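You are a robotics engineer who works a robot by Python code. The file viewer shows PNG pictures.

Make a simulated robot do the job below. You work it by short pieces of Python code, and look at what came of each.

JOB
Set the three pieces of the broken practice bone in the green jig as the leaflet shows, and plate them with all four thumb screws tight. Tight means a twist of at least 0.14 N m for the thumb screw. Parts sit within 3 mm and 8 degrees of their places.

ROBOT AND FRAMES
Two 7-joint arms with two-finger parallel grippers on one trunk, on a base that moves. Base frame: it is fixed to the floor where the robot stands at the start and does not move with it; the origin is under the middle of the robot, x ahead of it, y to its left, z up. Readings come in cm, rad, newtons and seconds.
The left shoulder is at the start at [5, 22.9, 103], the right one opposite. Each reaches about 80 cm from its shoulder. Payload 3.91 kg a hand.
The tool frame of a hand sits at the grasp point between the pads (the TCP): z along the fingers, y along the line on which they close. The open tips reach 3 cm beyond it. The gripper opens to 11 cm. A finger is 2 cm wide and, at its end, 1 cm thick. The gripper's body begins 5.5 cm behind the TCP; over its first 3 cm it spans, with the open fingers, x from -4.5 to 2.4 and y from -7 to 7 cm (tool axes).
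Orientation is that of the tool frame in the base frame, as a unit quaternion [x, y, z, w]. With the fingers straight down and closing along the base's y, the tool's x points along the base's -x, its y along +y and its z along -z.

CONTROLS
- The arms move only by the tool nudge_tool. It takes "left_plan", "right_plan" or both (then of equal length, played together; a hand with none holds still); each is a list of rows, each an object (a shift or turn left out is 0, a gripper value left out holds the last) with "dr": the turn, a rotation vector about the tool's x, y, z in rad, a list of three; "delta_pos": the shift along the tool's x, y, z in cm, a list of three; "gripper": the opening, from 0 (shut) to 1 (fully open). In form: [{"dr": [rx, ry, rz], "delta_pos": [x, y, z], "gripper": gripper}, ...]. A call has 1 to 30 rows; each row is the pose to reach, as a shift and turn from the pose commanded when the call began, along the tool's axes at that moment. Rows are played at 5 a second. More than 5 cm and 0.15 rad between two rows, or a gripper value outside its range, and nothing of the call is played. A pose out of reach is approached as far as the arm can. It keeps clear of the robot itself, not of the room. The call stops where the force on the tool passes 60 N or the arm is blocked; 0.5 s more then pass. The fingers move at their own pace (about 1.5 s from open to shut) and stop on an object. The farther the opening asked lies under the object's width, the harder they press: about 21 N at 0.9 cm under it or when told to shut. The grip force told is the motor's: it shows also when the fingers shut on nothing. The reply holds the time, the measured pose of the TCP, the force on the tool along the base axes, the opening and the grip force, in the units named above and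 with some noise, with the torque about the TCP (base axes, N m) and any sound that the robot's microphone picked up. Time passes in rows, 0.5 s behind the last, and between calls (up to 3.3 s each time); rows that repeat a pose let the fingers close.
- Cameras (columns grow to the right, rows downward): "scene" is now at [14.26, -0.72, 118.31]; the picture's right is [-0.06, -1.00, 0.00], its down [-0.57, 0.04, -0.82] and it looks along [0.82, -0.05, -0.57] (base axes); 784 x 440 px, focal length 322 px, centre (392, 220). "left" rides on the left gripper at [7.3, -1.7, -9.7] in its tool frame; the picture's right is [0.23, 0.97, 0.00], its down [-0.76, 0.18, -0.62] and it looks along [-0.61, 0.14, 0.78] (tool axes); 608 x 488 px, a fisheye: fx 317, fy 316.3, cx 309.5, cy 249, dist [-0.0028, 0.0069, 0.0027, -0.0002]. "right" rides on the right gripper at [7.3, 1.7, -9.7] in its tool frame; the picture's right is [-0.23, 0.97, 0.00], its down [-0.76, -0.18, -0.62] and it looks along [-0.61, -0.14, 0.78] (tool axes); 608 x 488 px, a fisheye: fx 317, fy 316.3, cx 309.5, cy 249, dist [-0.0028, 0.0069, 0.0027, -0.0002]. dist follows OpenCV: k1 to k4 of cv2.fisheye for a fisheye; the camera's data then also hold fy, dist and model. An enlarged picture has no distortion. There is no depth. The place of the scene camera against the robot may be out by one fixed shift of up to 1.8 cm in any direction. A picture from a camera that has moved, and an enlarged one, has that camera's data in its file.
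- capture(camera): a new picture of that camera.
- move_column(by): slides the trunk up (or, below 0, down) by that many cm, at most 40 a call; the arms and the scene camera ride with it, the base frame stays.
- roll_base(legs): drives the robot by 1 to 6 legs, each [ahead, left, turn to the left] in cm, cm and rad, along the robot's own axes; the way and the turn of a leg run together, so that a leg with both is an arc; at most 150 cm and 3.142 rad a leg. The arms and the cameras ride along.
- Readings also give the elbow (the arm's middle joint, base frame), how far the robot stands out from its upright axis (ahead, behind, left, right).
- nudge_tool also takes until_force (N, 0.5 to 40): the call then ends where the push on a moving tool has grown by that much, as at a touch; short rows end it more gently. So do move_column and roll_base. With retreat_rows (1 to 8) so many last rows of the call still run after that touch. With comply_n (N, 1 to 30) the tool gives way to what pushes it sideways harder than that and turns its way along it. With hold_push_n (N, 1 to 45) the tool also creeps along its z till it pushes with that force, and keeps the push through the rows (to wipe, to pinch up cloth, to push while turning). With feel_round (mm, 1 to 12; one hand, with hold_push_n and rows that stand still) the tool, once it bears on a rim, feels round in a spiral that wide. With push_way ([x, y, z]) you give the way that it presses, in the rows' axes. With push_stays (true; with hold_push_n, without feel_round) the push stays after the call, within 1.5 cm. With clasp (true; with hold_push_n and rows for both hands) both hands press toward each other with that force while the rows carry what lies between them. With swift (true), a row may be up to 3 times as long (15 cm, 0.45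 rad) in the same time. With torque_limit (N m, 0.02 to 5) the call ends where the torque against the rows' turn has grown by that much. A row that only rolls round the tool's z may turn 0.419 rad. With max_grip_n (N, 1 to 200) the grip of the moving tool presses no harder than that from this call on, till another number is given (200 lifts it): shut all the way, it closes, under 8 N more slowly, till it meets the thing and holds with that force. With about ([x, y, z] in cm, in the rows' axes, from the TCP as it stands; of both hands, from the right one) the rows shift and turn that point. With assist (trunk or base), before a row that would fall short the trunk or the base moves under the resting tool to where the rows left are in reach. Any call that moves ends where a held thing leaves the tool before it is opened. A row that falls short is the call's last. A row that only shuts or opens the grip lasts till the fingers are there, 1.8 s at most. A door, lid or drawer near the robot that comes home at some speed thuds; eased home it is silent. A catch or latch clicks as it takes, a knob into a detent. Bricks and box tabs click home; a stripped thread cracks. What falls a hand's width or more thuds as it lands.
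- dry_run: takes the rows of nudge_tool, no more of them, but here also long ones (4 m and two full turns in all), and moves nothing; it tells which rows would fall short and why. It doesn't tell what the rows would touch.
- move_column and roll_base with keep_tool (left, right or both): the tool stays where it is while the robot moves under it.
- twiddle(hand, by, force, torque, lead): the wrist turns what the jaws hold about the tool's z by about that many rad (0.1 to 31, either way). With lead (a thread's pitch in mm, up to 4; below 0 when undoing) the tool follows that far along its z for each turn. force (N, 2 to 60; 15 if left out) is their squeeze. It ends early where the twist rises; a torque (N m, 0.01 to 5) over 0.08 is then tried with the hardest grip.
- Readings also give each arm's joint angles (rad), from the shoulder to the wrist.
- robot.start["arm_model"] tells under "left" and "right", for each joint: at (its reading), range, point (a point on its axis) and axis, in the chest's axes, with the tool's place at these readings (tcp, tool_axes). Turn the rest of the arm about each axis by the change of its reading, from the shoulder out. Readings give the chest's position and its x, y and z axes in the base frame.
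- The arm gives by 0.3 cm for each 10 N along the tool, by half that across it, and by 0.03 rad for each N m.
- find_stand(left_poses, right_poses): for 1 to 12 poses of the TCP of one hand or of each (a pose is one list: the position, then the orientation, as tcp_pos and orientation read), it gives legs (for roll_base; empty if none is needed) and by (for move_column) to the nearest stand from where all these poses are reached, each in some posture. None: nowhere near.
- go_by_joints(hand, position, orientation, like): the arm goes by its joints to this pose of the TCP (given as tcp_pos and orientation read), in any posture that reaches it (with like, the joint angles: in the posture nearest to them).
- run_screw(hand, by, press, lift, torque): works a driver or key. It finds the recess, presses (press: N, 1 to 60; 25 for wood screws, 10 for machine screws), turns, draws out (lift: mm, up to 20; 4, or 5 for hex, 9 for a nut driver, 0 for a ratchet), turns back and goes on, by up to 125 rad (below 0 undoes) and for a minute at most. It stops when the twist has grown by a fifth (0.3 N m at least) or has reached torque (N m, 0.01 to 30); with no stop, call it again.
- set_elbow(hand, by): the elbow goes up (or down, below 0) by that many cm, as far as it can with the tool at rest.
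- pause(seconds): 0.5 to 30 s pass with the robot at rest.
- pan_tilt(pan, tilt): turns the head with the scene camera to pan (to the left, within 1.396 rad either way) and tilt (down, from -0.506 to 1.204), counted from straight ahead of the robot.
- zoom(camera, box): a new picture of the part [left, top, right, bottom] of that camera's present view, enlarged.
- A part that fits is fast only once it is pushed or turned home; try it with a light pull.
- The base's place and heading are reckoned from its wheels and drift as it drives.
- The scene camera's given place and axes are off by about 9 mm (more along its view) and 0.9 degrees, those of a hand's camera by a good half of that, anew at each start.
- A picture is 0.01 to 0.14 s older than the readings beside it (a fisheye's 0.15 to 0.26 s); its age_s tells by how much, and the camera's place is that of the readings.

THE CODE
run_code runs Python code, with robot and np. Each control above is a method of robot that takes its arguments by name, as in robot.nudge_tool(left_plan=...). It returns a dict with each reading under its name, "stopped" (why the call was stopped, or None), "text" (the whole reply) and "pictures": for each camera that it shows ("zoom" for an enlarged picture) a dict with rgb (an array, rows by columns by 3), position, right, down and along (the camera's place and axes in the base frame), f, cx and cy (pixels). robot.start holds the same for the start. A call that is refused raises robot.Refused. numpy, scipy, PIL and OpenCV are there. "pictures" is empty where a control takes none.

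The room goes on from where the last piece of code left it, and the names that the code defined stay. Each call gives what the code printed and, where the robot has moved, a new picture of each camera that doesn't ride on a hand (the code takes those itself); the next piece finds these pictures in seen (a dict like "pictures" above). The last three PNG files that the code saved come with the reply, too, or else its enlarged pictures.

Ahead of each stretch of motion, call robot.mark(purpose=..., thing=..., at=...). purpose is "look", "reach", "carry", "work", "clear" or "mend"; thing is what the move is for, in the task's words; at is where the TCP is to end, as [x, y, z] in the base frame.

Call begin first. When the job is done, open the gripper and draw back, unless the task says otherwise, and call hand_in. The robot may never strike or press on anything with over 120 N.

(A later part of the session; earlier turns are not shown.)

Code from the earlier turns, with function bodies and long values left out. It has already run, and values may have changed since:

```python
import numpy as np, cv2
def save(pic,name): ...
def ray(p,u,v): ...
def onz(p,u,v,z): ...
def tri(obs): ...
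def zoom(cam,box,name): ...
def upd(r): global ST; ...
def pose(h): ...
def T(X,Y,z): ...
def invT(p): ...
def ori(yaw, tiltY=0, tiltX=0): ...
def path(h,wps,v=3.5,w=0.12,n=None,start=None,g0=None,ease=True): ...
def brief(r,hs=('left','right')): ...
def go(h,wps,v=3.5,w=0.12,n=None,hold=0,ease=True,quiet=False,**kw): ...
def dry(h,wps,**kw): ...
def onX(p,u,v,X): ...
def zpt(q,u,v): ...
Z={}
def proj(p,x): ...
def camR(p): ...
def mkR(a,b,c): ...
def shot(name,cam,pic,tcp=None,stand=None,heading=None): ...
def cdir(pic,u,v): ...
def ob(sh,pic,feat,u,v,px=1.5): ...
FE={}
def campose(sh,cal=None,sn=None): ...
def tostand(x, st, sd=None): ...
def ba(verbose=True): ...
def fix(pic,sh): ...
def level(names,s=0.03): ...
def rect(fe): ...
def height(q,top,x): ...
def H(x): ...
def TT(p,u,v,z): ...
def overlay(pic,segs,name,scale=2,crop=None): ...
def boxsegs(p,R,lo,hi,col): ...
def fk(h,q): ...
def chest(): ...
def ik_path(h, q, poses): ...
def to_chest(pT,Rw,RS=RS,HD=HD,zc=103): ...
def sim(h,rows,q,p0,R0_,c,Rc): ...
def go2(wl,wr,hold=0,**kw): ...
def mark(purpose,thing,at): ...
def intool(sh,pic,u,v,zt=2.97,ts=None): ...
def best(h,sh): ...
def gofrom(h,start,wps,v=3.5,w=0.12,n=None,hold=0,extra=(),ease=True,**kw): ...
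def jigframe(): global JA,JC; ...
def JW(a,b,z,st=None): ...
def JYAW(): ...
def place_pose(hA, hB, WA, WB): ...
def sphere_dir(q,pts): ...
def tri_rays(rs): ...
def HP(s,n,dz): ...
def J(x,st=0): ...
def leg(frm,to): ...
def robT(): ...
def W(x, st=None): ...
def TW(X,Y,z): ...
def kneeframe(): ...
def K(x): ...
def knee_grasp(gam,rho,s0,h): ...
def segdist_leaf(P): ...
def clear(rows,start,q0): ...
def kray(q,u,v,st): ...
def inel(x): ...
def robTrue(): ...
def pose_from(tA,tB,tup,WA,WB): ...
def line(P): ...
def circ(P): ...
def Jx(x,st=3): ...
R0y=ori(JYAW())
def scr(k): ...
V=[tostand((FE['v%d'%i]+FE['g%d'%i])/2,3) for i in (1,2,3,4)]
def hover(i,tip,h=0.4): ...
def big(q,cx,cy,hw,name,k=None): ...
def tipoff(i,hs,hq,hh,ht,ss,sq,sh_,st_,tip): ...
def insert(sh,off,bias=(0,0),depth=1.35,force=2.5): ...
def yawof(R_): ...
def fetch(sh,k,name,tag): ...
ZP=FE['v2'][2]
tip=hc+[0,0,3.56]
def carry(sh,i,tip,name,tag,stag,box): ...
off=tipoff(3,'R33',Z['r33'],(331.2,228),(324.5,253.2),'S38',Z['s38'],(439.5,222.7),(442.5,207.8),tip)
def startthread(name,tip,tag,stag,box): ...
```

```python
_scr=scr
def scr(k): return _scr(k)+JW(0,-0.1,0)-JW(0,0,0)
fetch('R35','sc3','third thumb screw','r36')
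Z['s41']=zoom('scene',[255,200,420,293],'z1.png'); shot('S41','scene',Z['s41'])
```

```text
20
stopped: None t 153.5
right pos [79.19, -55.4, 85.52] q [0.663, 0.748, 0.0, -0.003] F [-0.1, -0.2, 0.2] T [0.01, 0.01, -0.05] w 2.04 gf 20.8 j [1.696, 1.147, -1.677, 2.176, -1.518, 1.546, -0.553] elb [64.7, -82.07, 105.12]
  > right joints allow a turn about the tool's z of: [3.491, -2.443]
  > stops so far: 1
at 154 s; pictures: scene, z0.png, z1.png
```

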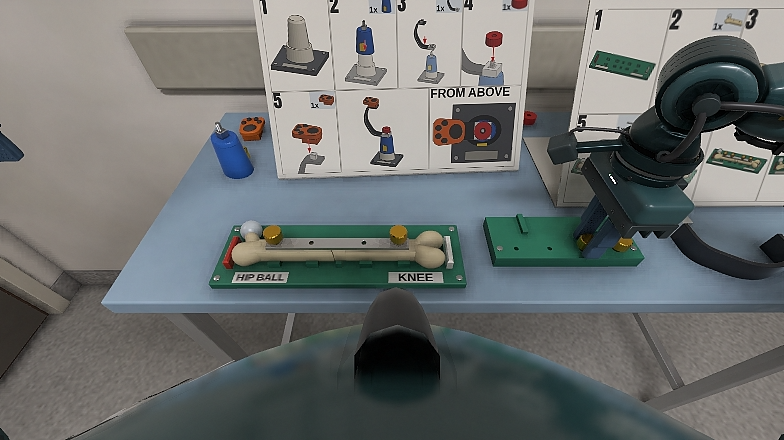

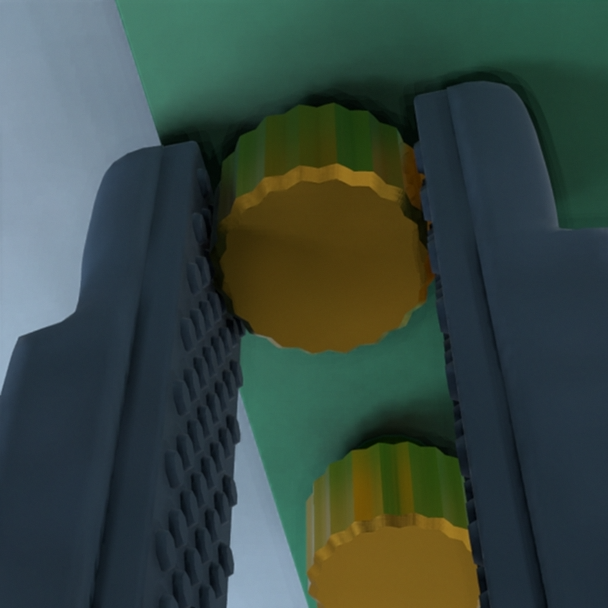

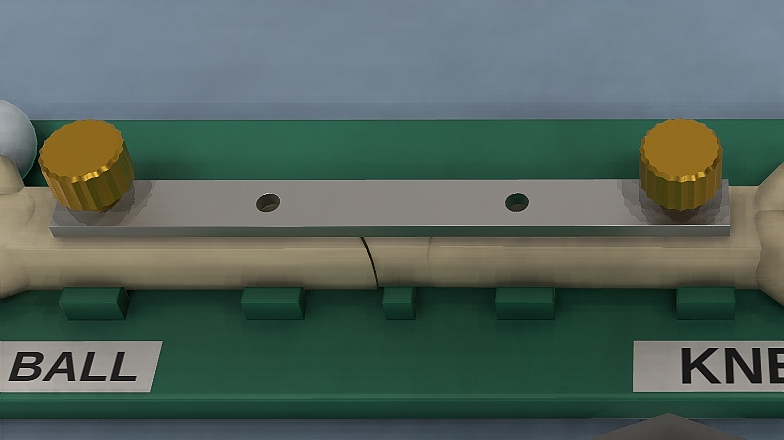

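```python
ob('S41',Z['s41'],'lab',162.5,341,0.7); ba(False); s41=fix(Z['s41'],'S41')
for i,(u,v) in ((2,(268,202.5)),(3,(517,202))):
    x=onz(s41,u,v,ZP); print(i,J(x,3),'bone',J(FE['g%d'%i])); V[i-1]=x+JW(0.02,0,0)-JW(0,0,0)
tp,tR=best('right','R36'); szt=tp[2]-FE['sc3'][2]; hc=intool('R36',Z['r36'],325,265.5,szt); print(hc)
tip=hc+[0,0,3.56]
def carry(sh,i,tip,name,tag,stag,box):
    tp,tR=best('right',sh); ph=hover(i,tip,0.38); y1=JYAW()-np.pi/2
    mark('carry',name,ph-[0,0,1.7])
    up=np.r_[tp[:2],89.0]
    wps=[(up,tR),(np.r_[(tp*0.65+ph*0.35)[:2],93.0],ori(y1+0.55)),(np.r_[(tp*0.06+ph*0.94)[:2],92.8],ori(y1+1.48)),(ph,R0y)]
    r=gofrom('right',(tp,tR),wps,v=2.8,w=0.13,hold=2)
    Z[tag]=zoom('right',[240,130,380,270],'z0.png'); shot(tag.upper(),'right',Z[tag])
    Z[stag]=zoom('scene',box,'z1.png'); shot(stag.upper(),'scene',Z[stag])
carry('R36',1,tip,'third thumb screw to the inner hole of the hip piece','r37','s42',[250,205,381,279])
```

```text
2 [-0.61  3.44 84.19] bone [-0.55  3.44 83.69]
3 [-0.6  -3.39 84.19] bone [-0.48 -3.38 83.69]
[0.08 0.   1.58]
stopped: None t 157.6
right pos [74.29, -19.31, 89.34] q [-0.057, 0.998, -0.002, 0.0] F [0.1, -0.5, -0.8] T [0.0, -0.02, 0.01] w 2.04 gf 21.0 j [1.714, -0.059, -1.557, 1.566, -1.429, 1.581, -1.52] elb [77.26, -48.94, 107.77]
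  > right joints allow a turn about the tool's z of: [5.061, -1.396]
  > stops so far: 1
at 158 s; pictures: scene, z0.png, z1.png
```

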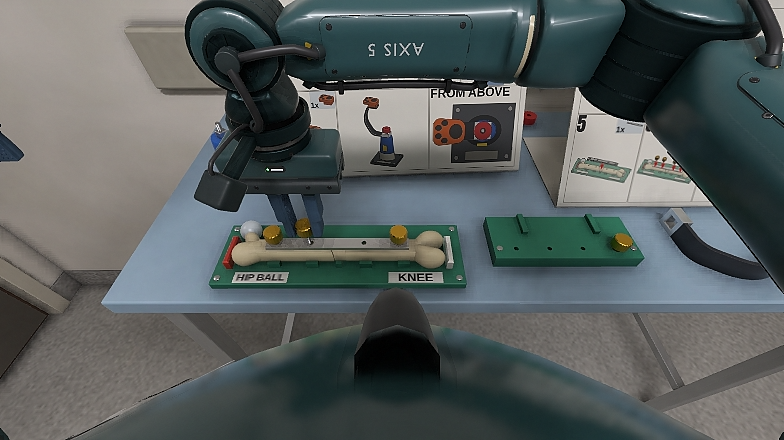

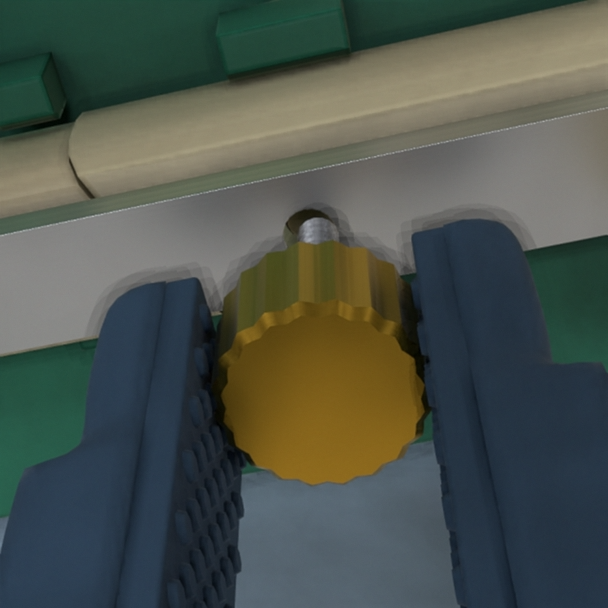

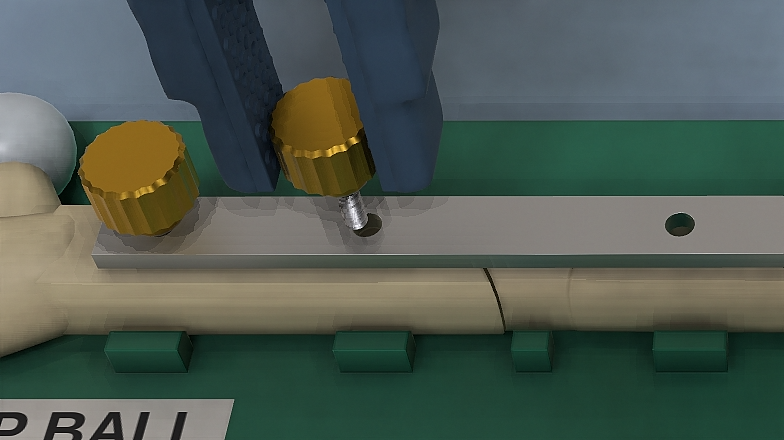

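```python
big(Z['r37'],315,232,50,'z0.png'); big(Z['s42'],362,218,30,'z1.png')
```

```text
z0.png origin 265 182 scale 6
z1.png origin 332 188 scale 10
at 158 s; pictures: z0.png, z1.png
```

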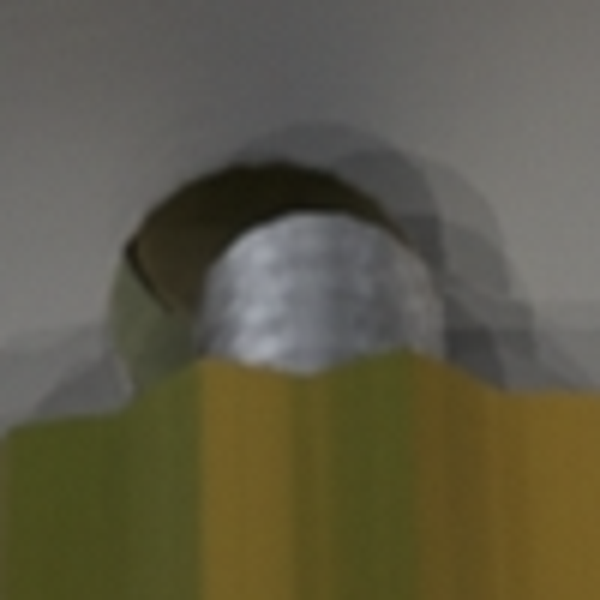

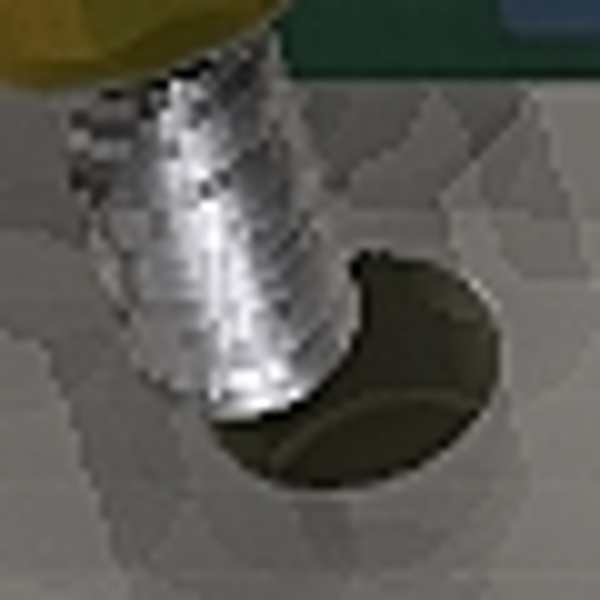

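```python
off=tipoff(1,'R37',Z['r37'],(309.2,232.5),(318.2,235),'S42',Z['s42'],(367.2,225.1),(356.4,220.6),tip)
r=insert('R37',off,(0.025,0.0),depth=1.3)
Z['r38']=zoom('right',[240,130,380,270],'z0.png'); shot('R38','right',Z['r38'])
Z['s43']=zoom('scene',[250,205,381,279],'z1.png'); shot('S43','scene',Z['s43'])
```

```text
tip minus hole (a,b,h) [-0.088  0.152  0.275] h0 0.08 res [ 1.4 -0.7  1.1 -0.   2.5] sd [0.029 0.013 0.041]
stopped: stopped in row 7 (right hand): the force on the tool changed by as much as was asked; the commanded pose now lies on the row's line, as far along as the tool got t 159.6
right pos [74.4, -19.37, 88.68] q [-0.056, 0.998, -0.002, 0.0] F [0.2, 0.5, -0.7] T [0.0, 0.02, -0.02] w 2.04 gf 21.2 j [1.707, -0.052, -1.578, 1.569, -1.435, 1.56, -1.524] elb [77.41, -49.54, 108.02]
  > right joints allow a turn about the tool's z of: [4.887, -1.396]
  > stops so far: 1
  > stopped in row 7 (right hand): the force on the tool changed by as much as was asked; the commanded pose now lies on the row's line, as far along as the tool got
went down 0.73 tip below plate top 0.46
at 160 s; pictures: scene, z0.png, z1.png
```

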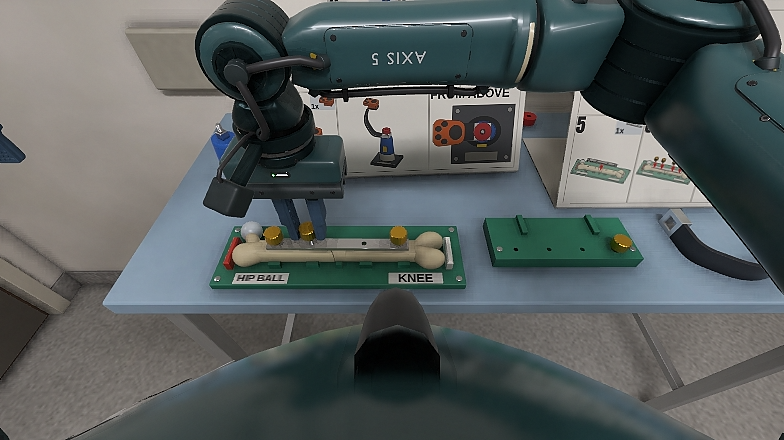

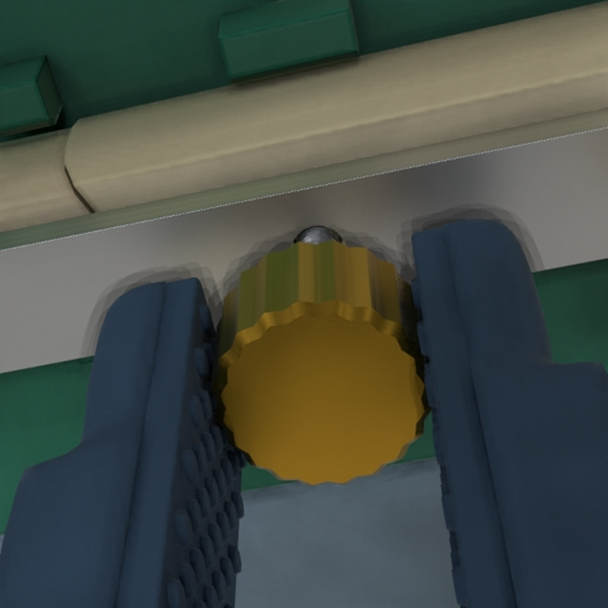

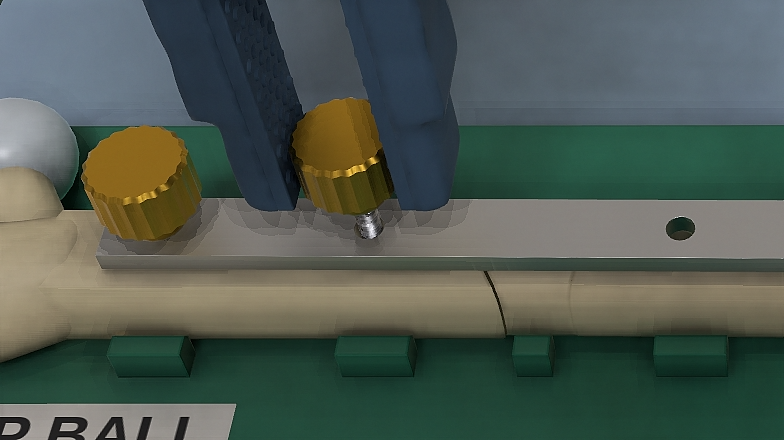

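```python
startthread('third thumb screw',tip,'r39','s44',[250,205,381,279])
```

```text
stopped: None t 161.9
right pos [74.31, -19.31, 87.81] q [0.998, 0.057, 0.0, 0.0] F [-2.4, -0.2, 5.2] T [-0.06, 0.06, 0.04] w 2.04 gf 20.7 j [1.827, -0.063, -1.719, 1.58, -1.312, 1.408, 1.599] elb [76.8, -49.14, 111.15]
  > right joints allow a turn about the tool's z of: [1.745, -4.538]
  > stops so far: 1
at 162 s; pictures: scene, z0.png, z1.png
```

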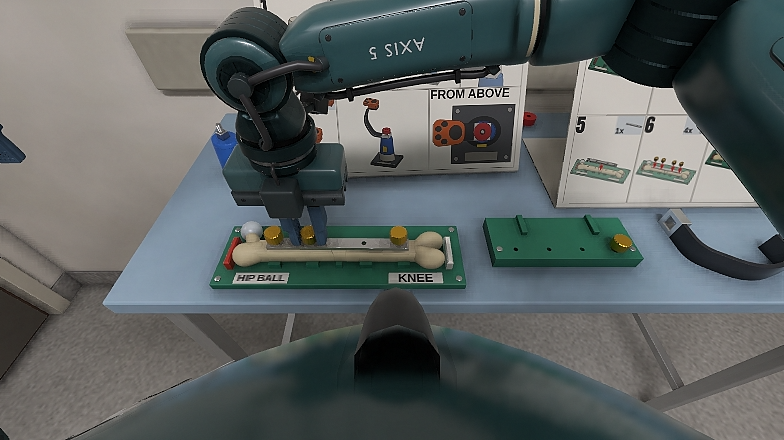

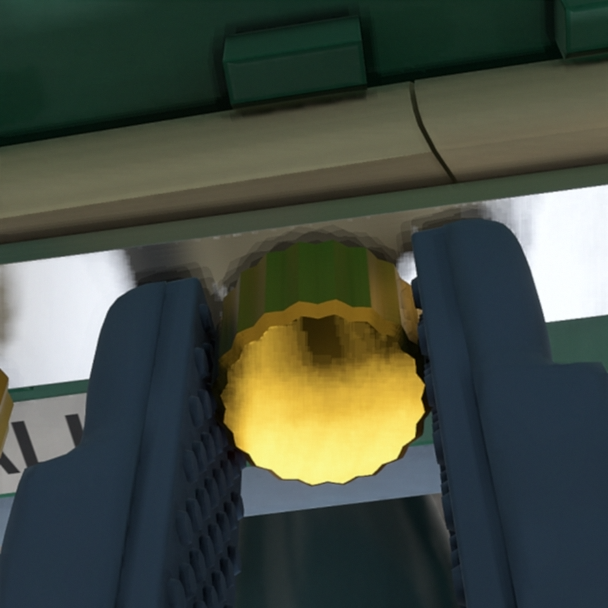

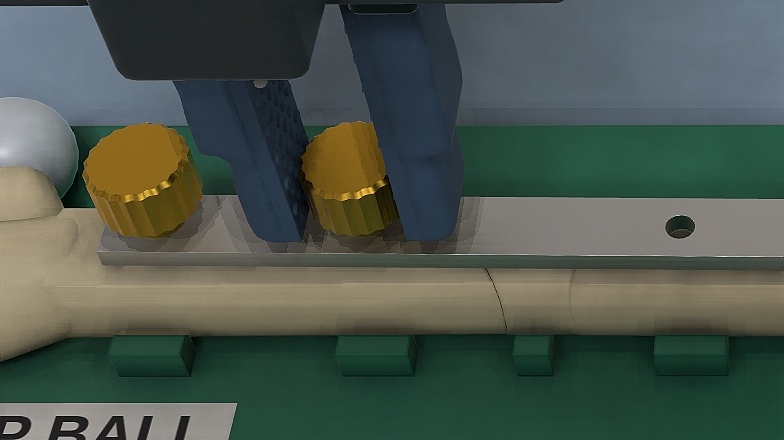

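```python
fetch('R39','sc4','fourth thumb screw','r40')
Z['s45']=zoom('scene',[255,200,420,293],'z1.png'); shot('S45','scene',Z['s45'])
Z['s45b']=zoom('scene',[335,225,395,259],'z2.png')
```

```text
22
stopped: None t 167.4
right pos [79.75, -59.83, 85.89] q [0.662, 0.75, -0.003, 0.0] F [-3.7, -1.1, 0.4] T [-0.01, 0.11, 0.02] w 2.08 gf 20.9 j [1.717, 1.262, -1.691, 2.147, -1.524, 1.567, -0.703] elb [61.65, -83.65, 104.88]
  > right joints allow a turn about the tool's z of: [3.665, -2.269]
  > stops so far: 1
at 167 s; pictures: scene, z0.png, z1.png, z2.png
```

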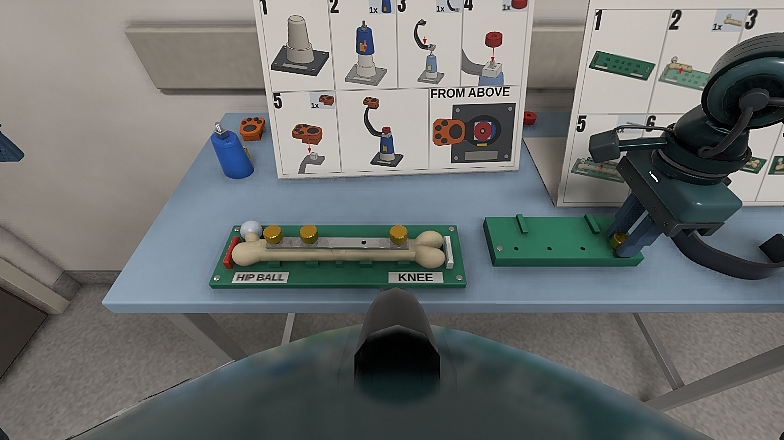

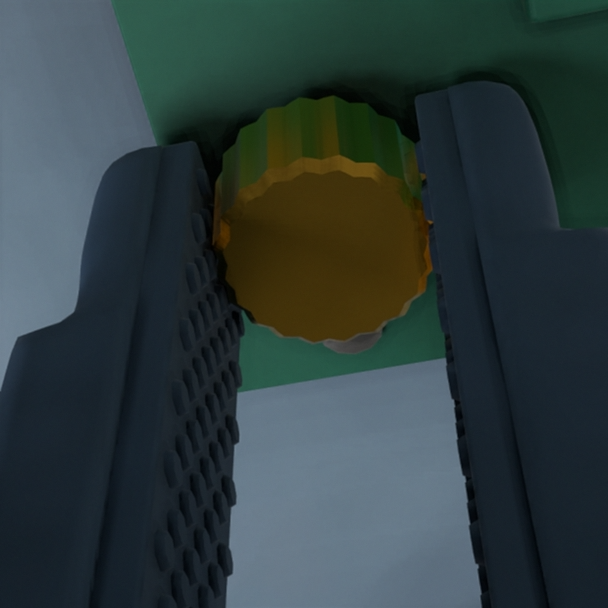

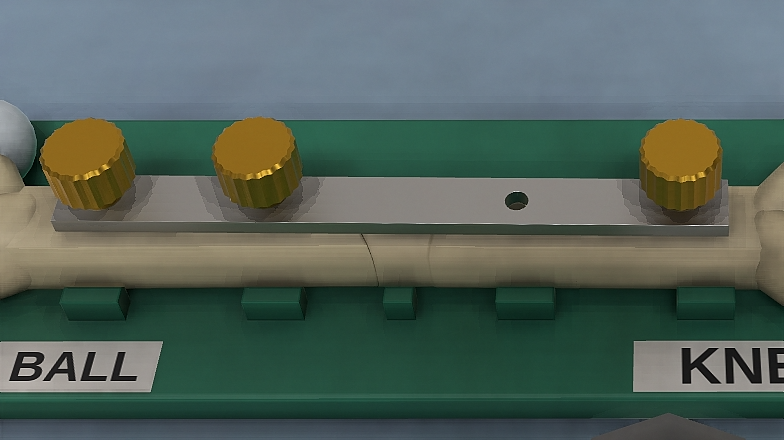

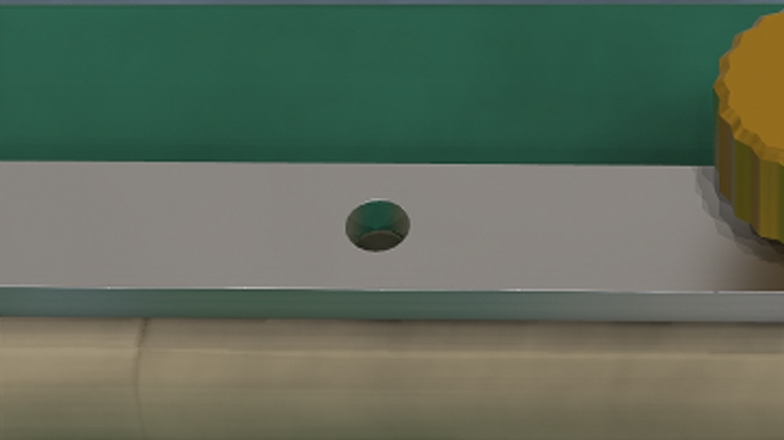

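```python
ob('S45',Z['s45'],'lab',163,341,0.7); ba(False); s45=fix(Z['s45'],'S45')
x=onz(s45,516.7,200.3,ZP); print(J(x,3)); V[2]=x
sb_=fix(Z['s45b'],'S45'); print('plate rim',circ([Jx(onz(sb_,u,v,ZP)) for u,v in [(345,225),(378,198),(411,224),(378,252)]]),'bone rim back',Jx(onz(sb_,380,231,ZP-0.48)).round(2))
tp,tR=best('right','R40'); szt=tp[2]-FE['sc4'][2]; hc=intool('R40',Z['r40'],323,256.5,szt); print(hc)
tip=np.array([0.135,0,5.23])
ph=hover(2,tip,0.42); y1=JYAW()-np.pi/2
mark('carry','fourth thumb screw to the inner hole of the knee piece',ph-[0,0,1.7])
up=np.r_[tp[:2],89.0]+JW(-0.08,0,0)-JW(0,0,0)
wps=[(np.r_[up[:2],tp[2]+0.4],tR),(up,tR),(np.r_[(tp*0.65+ph*0.35)[:2],93.2],ori(y1+0.55)),(np.r_[(tp*0.04+ph*0.96)[:2],93.0],ori(y1+1.5)),(ph,R0y)]
r=gofrom('right',(tp,tR),wps,v=2.8,w=0.13,hold=2)
Z['r41']=zoom('right',[240,130,380,270],'z0.png'); shot('R41','right',Z['r41'])
Z['s46']=zoom('scene',[295,205,426,279],'z1.png'); shot('S46','scene',Z['s46'])
```

```text
[-0.54 -3.37 84.19]
plate rim (array([-0.544, -3.375]), np.float64(0.336)) bone rim back [-0.25 -3.34 83.71]
[ 0.02 -0.02  1.84]
stopped: None t 171.7
right pos [75.56, -26.06, 89.79] q [-0.053, 0.999, 0.002, 0.001] F [-0.4, 0.0, 0.5] T [0.01, 0.02, -0.07] w 2.08 gf 21.4 j [1.717, 0.169, -1.557, 1.784, -1.424, 1.576, -1.522] elb [78.08, -56.11, 108.4]
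  > right joints allow a turn about the tool's z of: [5.236, -1.396]
  > stops so far: 1
at 172 s; pictures: scene, z0.png, z1.png
```

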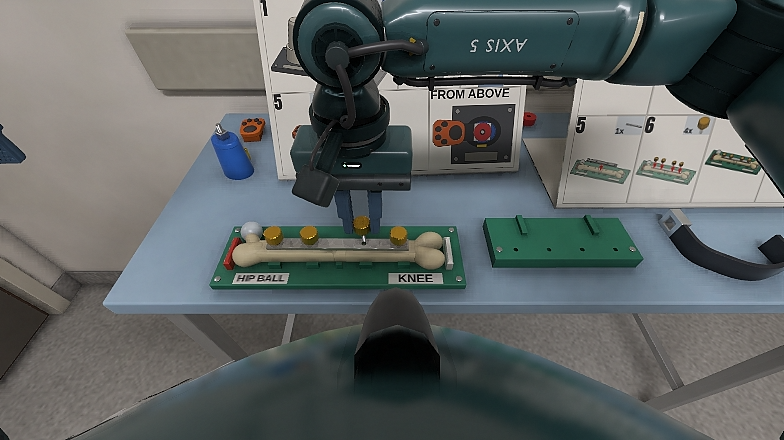

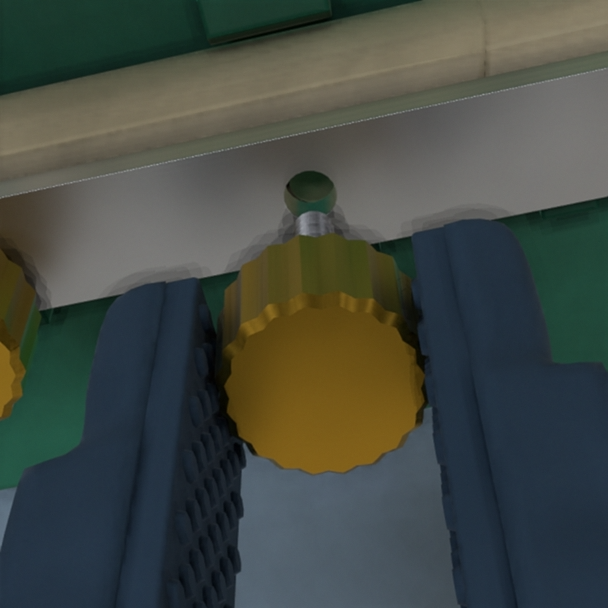

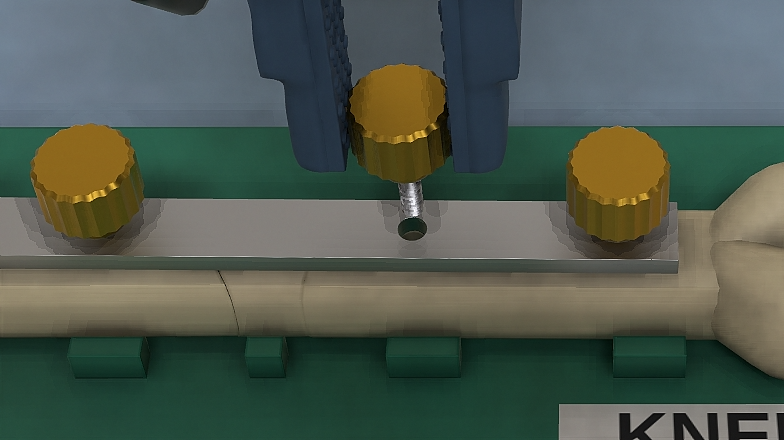

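```python
big(Z['r41'],312,208,50,'z0.png'); big(Z['s46'],412,215,30,'z1.png')
```

```text
z0.png origin 262 158 scale 6
z1.png origin 382 185 scale 10
at 172 s; pictures: z0.png, z1.png
```

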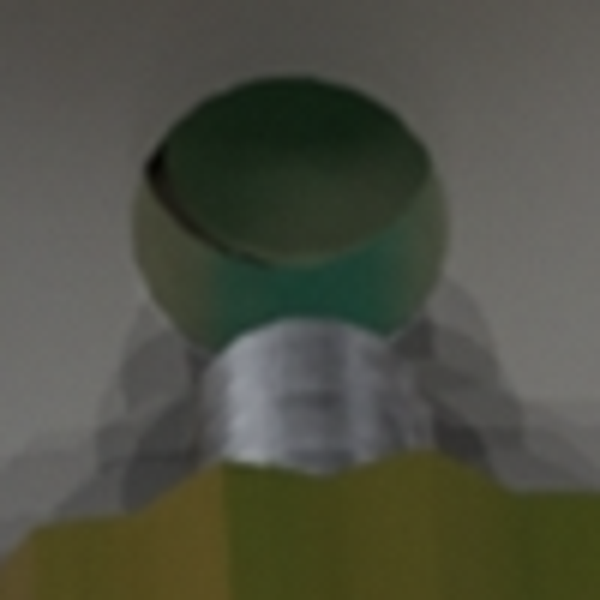

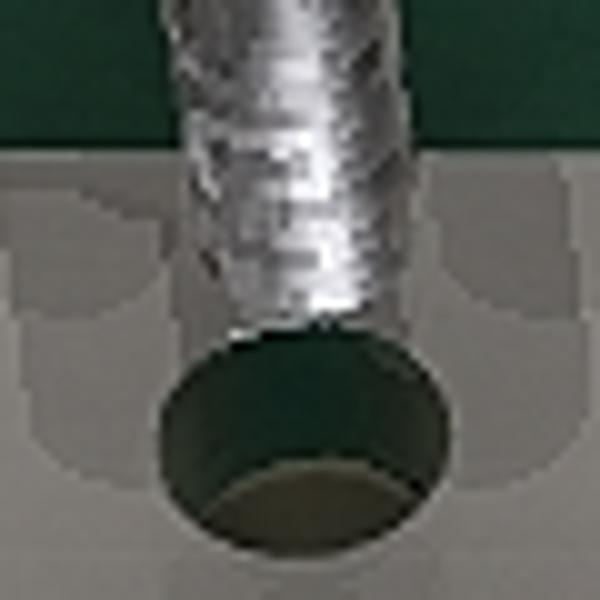

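```python
off=tipoff(2,'R41',Z['r41'],(310.5,194.5),(314.7,228.3),'S46',Z['s46'],(412.6,229),(413,208.3),tip)
r=insert('R41',off,(-0.01,0.02),depth=1.3)
Z['r42']=zoom('right',[240,130,380,270],'z0.png'); shot('R42','right',Z['r42'])
Z['s47']=zoom('scene',[295,205,426,279],'z1.png'); shot('S47','scene',Z['s47'])
```

```text
tip minus hole (a,b,h) [ 0.258 -0.018  0.401] h0 0.41 res [-0.3  0.3 -0.3  0.1 -0.1] sd [0.036 0.011 0.052]
stopped: None t 174.4
right pos [75.19, -26.18, 88.12] q [-0.053, 0.999, 0.003, 0.001] F [-0.6, -0.6, 0.9] T [0.11, 0.05, -0.01] w 2.07 gf 21.0 j [1.696, 0.169, -1.592, 1.801, -1.454, 1.539, -1.51] elb [78.07, -56.18, 107.84]
  > right joints allow a turn about the tool's z of: [5.236, -1.396]
  > stops so far: 1
went down 1.72 tip below plate top 1.32
at 174 s; pictures: scene, z0.png, z1.png
```

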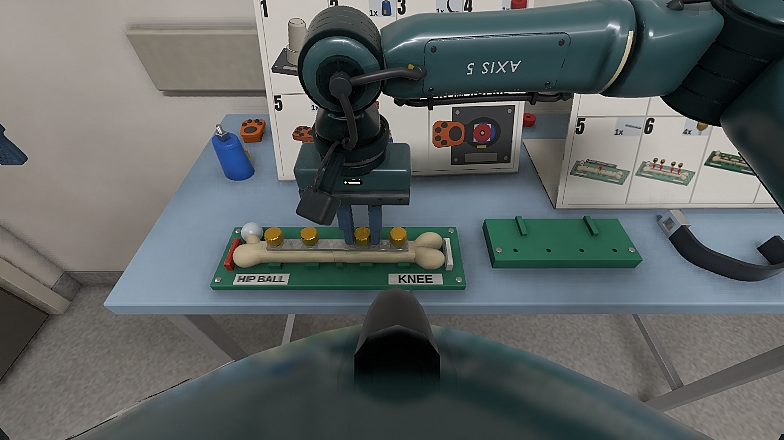

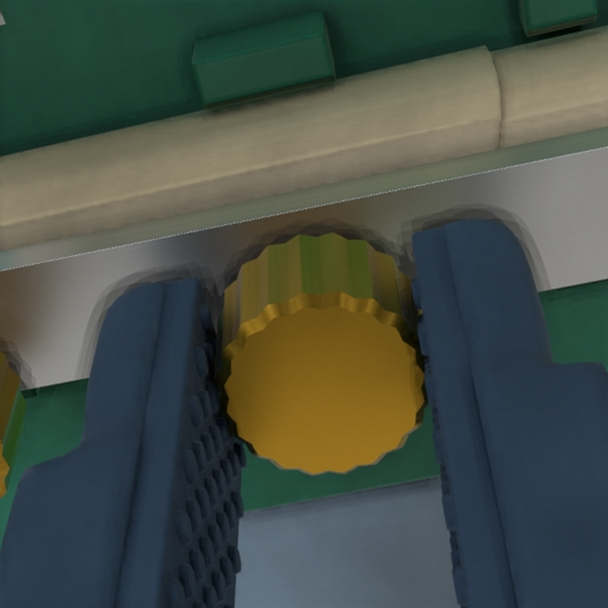

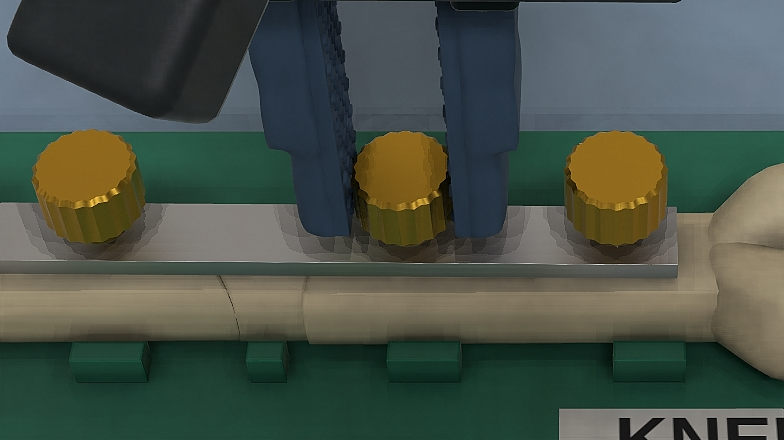

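```python
startthread('fourth thumb screw',tip,'r43','s48',[295,205,426,279])
```

```text
stopped: None t 176.6
right pos [75.09, -26.22, 88.18] q [0.999, 0.052, 0.005, -0.002] F [1.8, 1.7, 2.9] T [-0.09, -0.14, 0.01] w 2.07 gf 20.2 j [1.801, 0.159, -1.695, 1.81, -1.377, 1.435, 1.627] elb [77.82, -55.7, 110.75]
  > right joints allow a turn about the tool's z of: [1.396, -4.538]
  > stops so far: 1
at 177 s; pictures: scene, z0.png, z1.png
```

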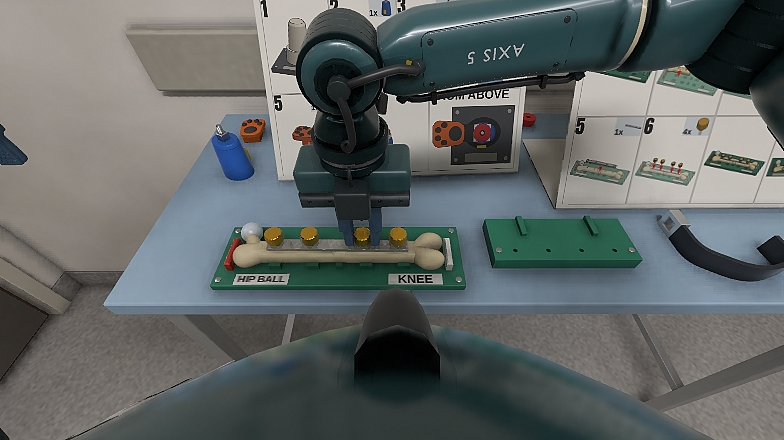

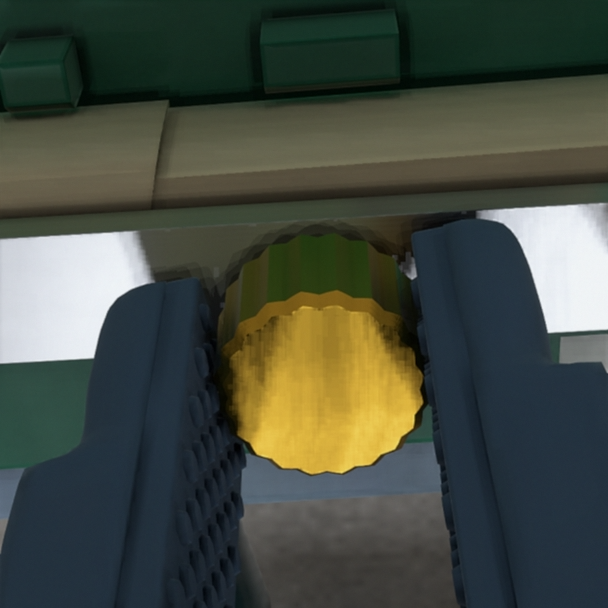

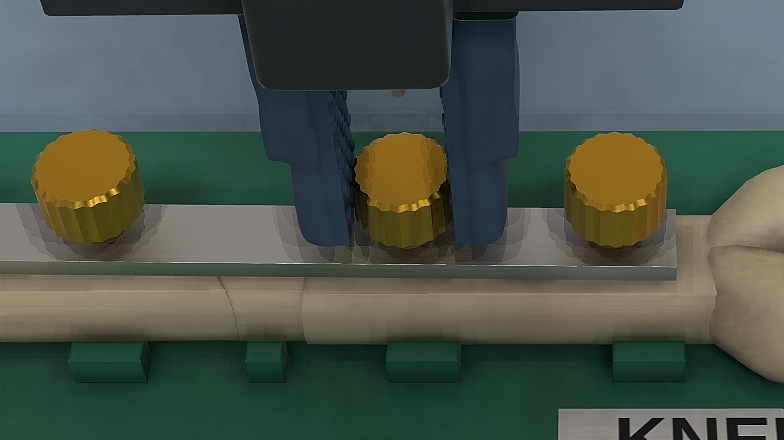

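```python
tp,tR=best('right','R43'); print(J(tp,3),tR.apply([0,0,1]).round(4))
mark('work','fourth thumb screw: tighten',tp)
sh_=np.array([0.135,0,0])+tR.inv().apply([0.03,0.025,0.06])
rows=[{'gripper':0.265},{'delta_pos':[float(x) for x in sh_],'gripper':0.265}]; rows.append(rows[-1])
r=upd(robot.nudge_tool(right_plan=rows)); brief(r,('right',))
Z['r44']=zoom('right',[240,130,380,270],'z0.png'); shot('R44','right',Z['r44'])
Z['s49']=zoom('scene',[255,200,420,293],'z1.png'); shot('S49','scene',Z['s49'])
tp,tR=best('right','R44'); print(J(tp,3),tR.apply([0,0,1]).round(4))
r44=fix(Z['r44'],'R44'); print('axis px',[proj(r44,tp+tR.apply([0,0,z])).round(1) for z in (1.6,1.7,1.8,1.9)])
```

```text
[-0.67 -3.36 88.21] [ 0.0086  0.0017 -1.    ]
stopped: None t 177.5
right pos [75.18, -25.96, 88.05] q [0.998, 0.057, 0.004, -0.001] F [0.0, -0.5, 0.7] T [0.02, 0.02, 0.0] w 2.86 gf 0.1 j [1.799, 0.155, -1.695, 1.803, -1.377, 1.435, 1.616] elb [77.86, -55.62, 110.82]
  > right joints allow a turn about the tool's z of: [1.396, -4.538]
  > stops so far: 1
[-0.53 -3.26 88.1 ] [ 0.0076  0.003  -1.    ]
axis px [array([325.5, 404.7]), array([325.3, 399.1]), array([325.2, 393.6]), array([325. , 388.1])]
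at 178 s; pictures: scene, z0.png, z1.png
```

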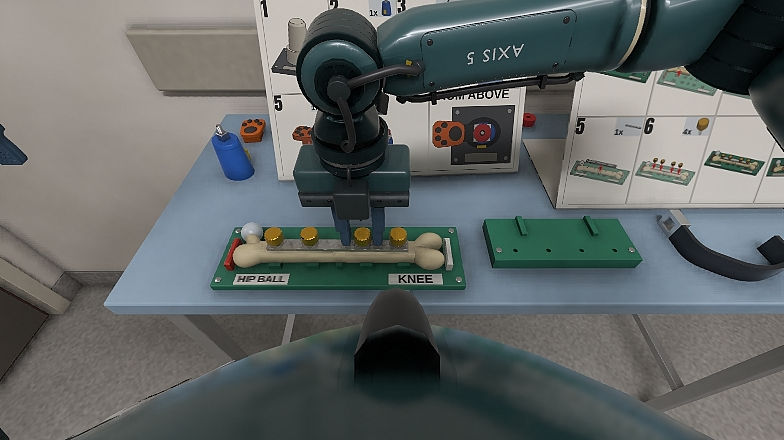

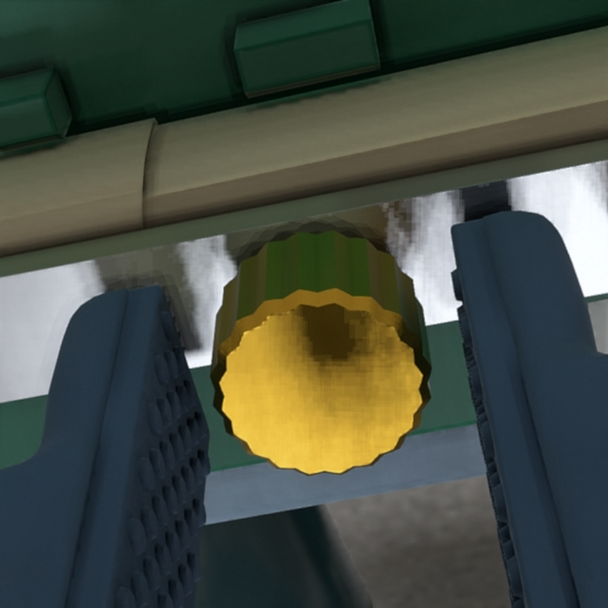

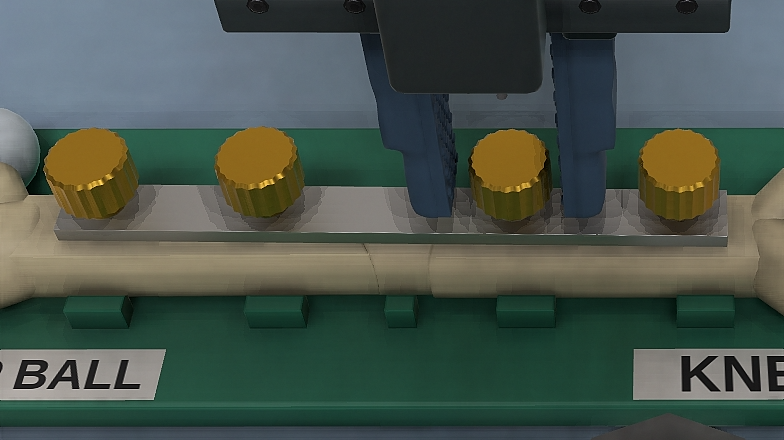

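```python
def headfit(name_q,sh,pts,z):
    q=fix(name_q,sh); return circ([Jx(onz(q,u,v,z)) for u,v in pts])
ob('S49',Z['s49'],'lab',167,349,0.7)
ob('S49',Z['s49'],'t3',509.5,157,1); ob('R44',Z['r44'],'t3',321,389,2)
ba(False); s49=fix(Z['s49'],'S49'); tp,tR=best('right','R44'); print(J(FE['t3']),J(tp,3),tR.inv().apply(tostand(FE['t3'],3)-tp).round(2))
for z in (86.3,86.45,86.6): print(z,[J(onz(s49,u,v,z),3)[:2] for u,v in [(86.5,155),(256,154.5),(509.5,157),(679,156.5)]],intool('R44',Z['r44'],321,389,tp[2]-z))
print('plate front edge',[J(onz(s49,u,v,ZP),3)[:2] for u,v in [(55,229),(300,232),(727,236.5)]])
big(Z['s49'],510,175,60,'z0.png')
```

```text
[-0.42 -3.27 86.33] [-0.53 -3.3  88.09] [ 0.09 -0.02  1.76]
86.3 [array([-0.31,  8.05]), array([-0.3 ,  3.51]), array([-0.39, -3.27]), array([-0.38, -7.78])] [ 0.07 -0.03  1.79]
86.45 [array([-0.43,  7.97]), array([-0.42,  3.46]), array([-0.52, -3.29]), array([-0.51, -7.78])] [ 0.16 -0.01  1.64]
86.6 [array([-0.55,  7.9 ]), array([-0.54,  3.41]), array([-0.64, -3.31]), array([-0.63, -7.78])] [0.26 0.01 1.49]
plate front edge [array([-1.19,  9.29]), array([-1.3 ,  2.55]), array([-1.47, -9.09])]
z0.png origin 450 115 scale 5
at 178 s; pictures: z0.png
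```

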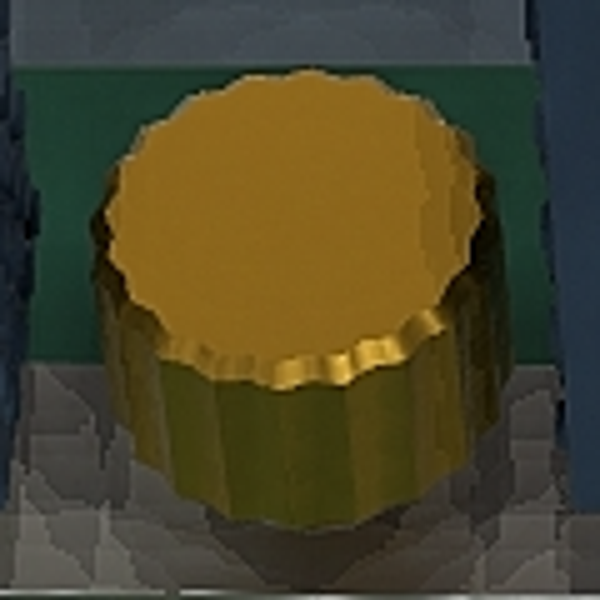

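```python
r=upd(robot.twiddle(hand='right',by=25,force=15,torque=0.2,lead=0.8)); print(r['text']); print([k for k in r if k not in robot.start])
Z['r45']=zoom('right',[240,130,380,270],'z0.png'); shot('R45','right',Z['r45'])
Z['s50']=zoom('scene',[255,200,420,293],'z1.png'); shot('S50','scene',Z['s50'])
```

```text
clock: 240.5
left_tcp_pos: [67.66, 5.08, 101.46]
left_orientation: [0.659, 0.752, 0.002, 0.002]
left_wrist_force: [0.0, -0.6, 0.1]
left_mean force: [-0.04, 0.16, -0.1]
left_torque: [-0.01, -0.01, -0.01]
left_width: 4.32
left_gripper_force: 0.0
left_joint angles: [2.058, 1.41, -1.499, 2.091, 1.934, -2.0, -0.789]
left_elbow: [45.0, 19.94, 107.39]
right_tcp_pos: [75.25, -26.16, 87.85]
right_orientation: [0.889, -0.458, 0.008, -0.002]
right_wrist_force: [0.5, -0.1, 0.1]
right_mean force: [0.03, 0.14, -0.03]
right_torque: [0.0, 0.0, -0.01]
right_width: 3.29
right_gripper_force: 0.0
right_joint angles: [1.637, 0.162, -1.539, 1.805, -1.511, 1.604, 2.705]
right_elbow: [78.51, -55.94, 105.95]
trunk travel left (down, up): [-25.9, 24.4]
robot x, y, heading: [40.13, -33.87, 0.108]
stands out: [41.9, 29.5, 59.4, 30.8]
chest position: [39.95, -34.01, 103.89]
chest axes: [[0.994, 0.1098, 0.0], [-0.1098, 0.994, 0.0], [0.0, 0.0, 1.0]]
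head pan, tilt: [0.002, 0.85]
stops so far: 1
fingers rolled: 19.897
strokes: 7
['left_mean force', 'right_mean force', 'stops so far', 'fingers rolled', 'strokes']
at 241 s; pictures: scene, z0.png, z1.png
```

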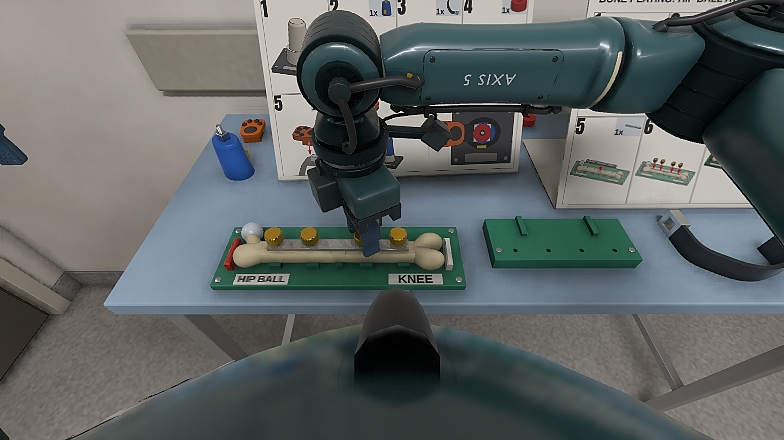

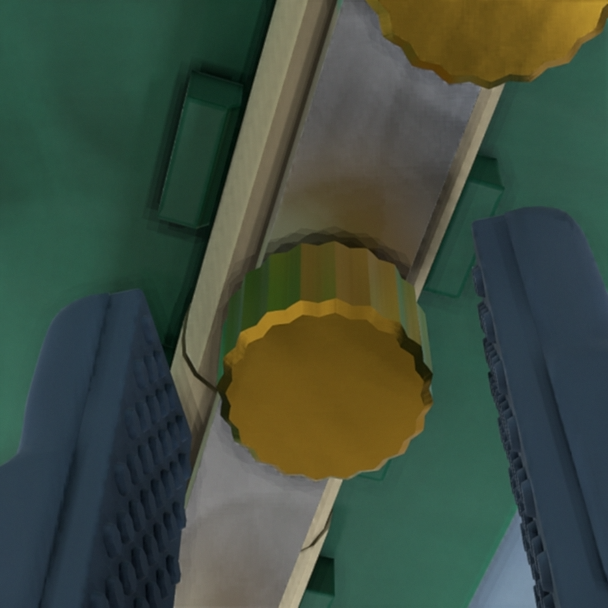

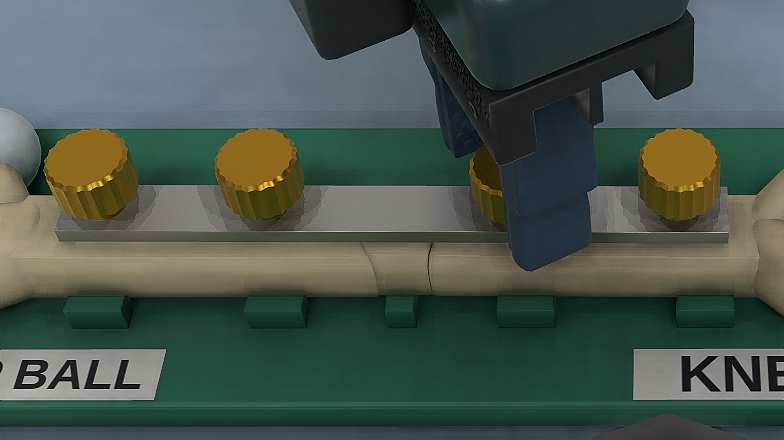

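```python
print(r['stopped'])
r=upd(robot.twiddle(hand='right',by=19,force=15,torque=0.2,lead=0.8)); brief(r,('right',))
Z['r46']=zoom('right',[240,130,380,270],'z0.png'); shot('R46','right',Z['r46'])
Z['s51']=zoom('scene',[255,200,420,293],'z1.png'); shot('S51','scene',Z['s51'])
```

```text
None
stopped: the twist at the wrist rose to the torque asked for t 270.7
right pos [75.22, -26.14, 87.81] q [0.541, 0.841, 0.002, 0.011] F [-0.3, -0.1, 0.0] T [0.04, 0.02, -0.03] w 3.42 gf 0.0 j [1.593, 0.157, -1.499, 1.805, -1.548, 1.653, -0.239] elb [78.44, -55.52, 104.88]
  > stops so far: 1
  > fingers rolled: 3.316
  > strokes: 4
  > stopped: the twist at the wrist rose to the torque asked for
at 271 s; pictures: scene, z0.png, z1.png
```

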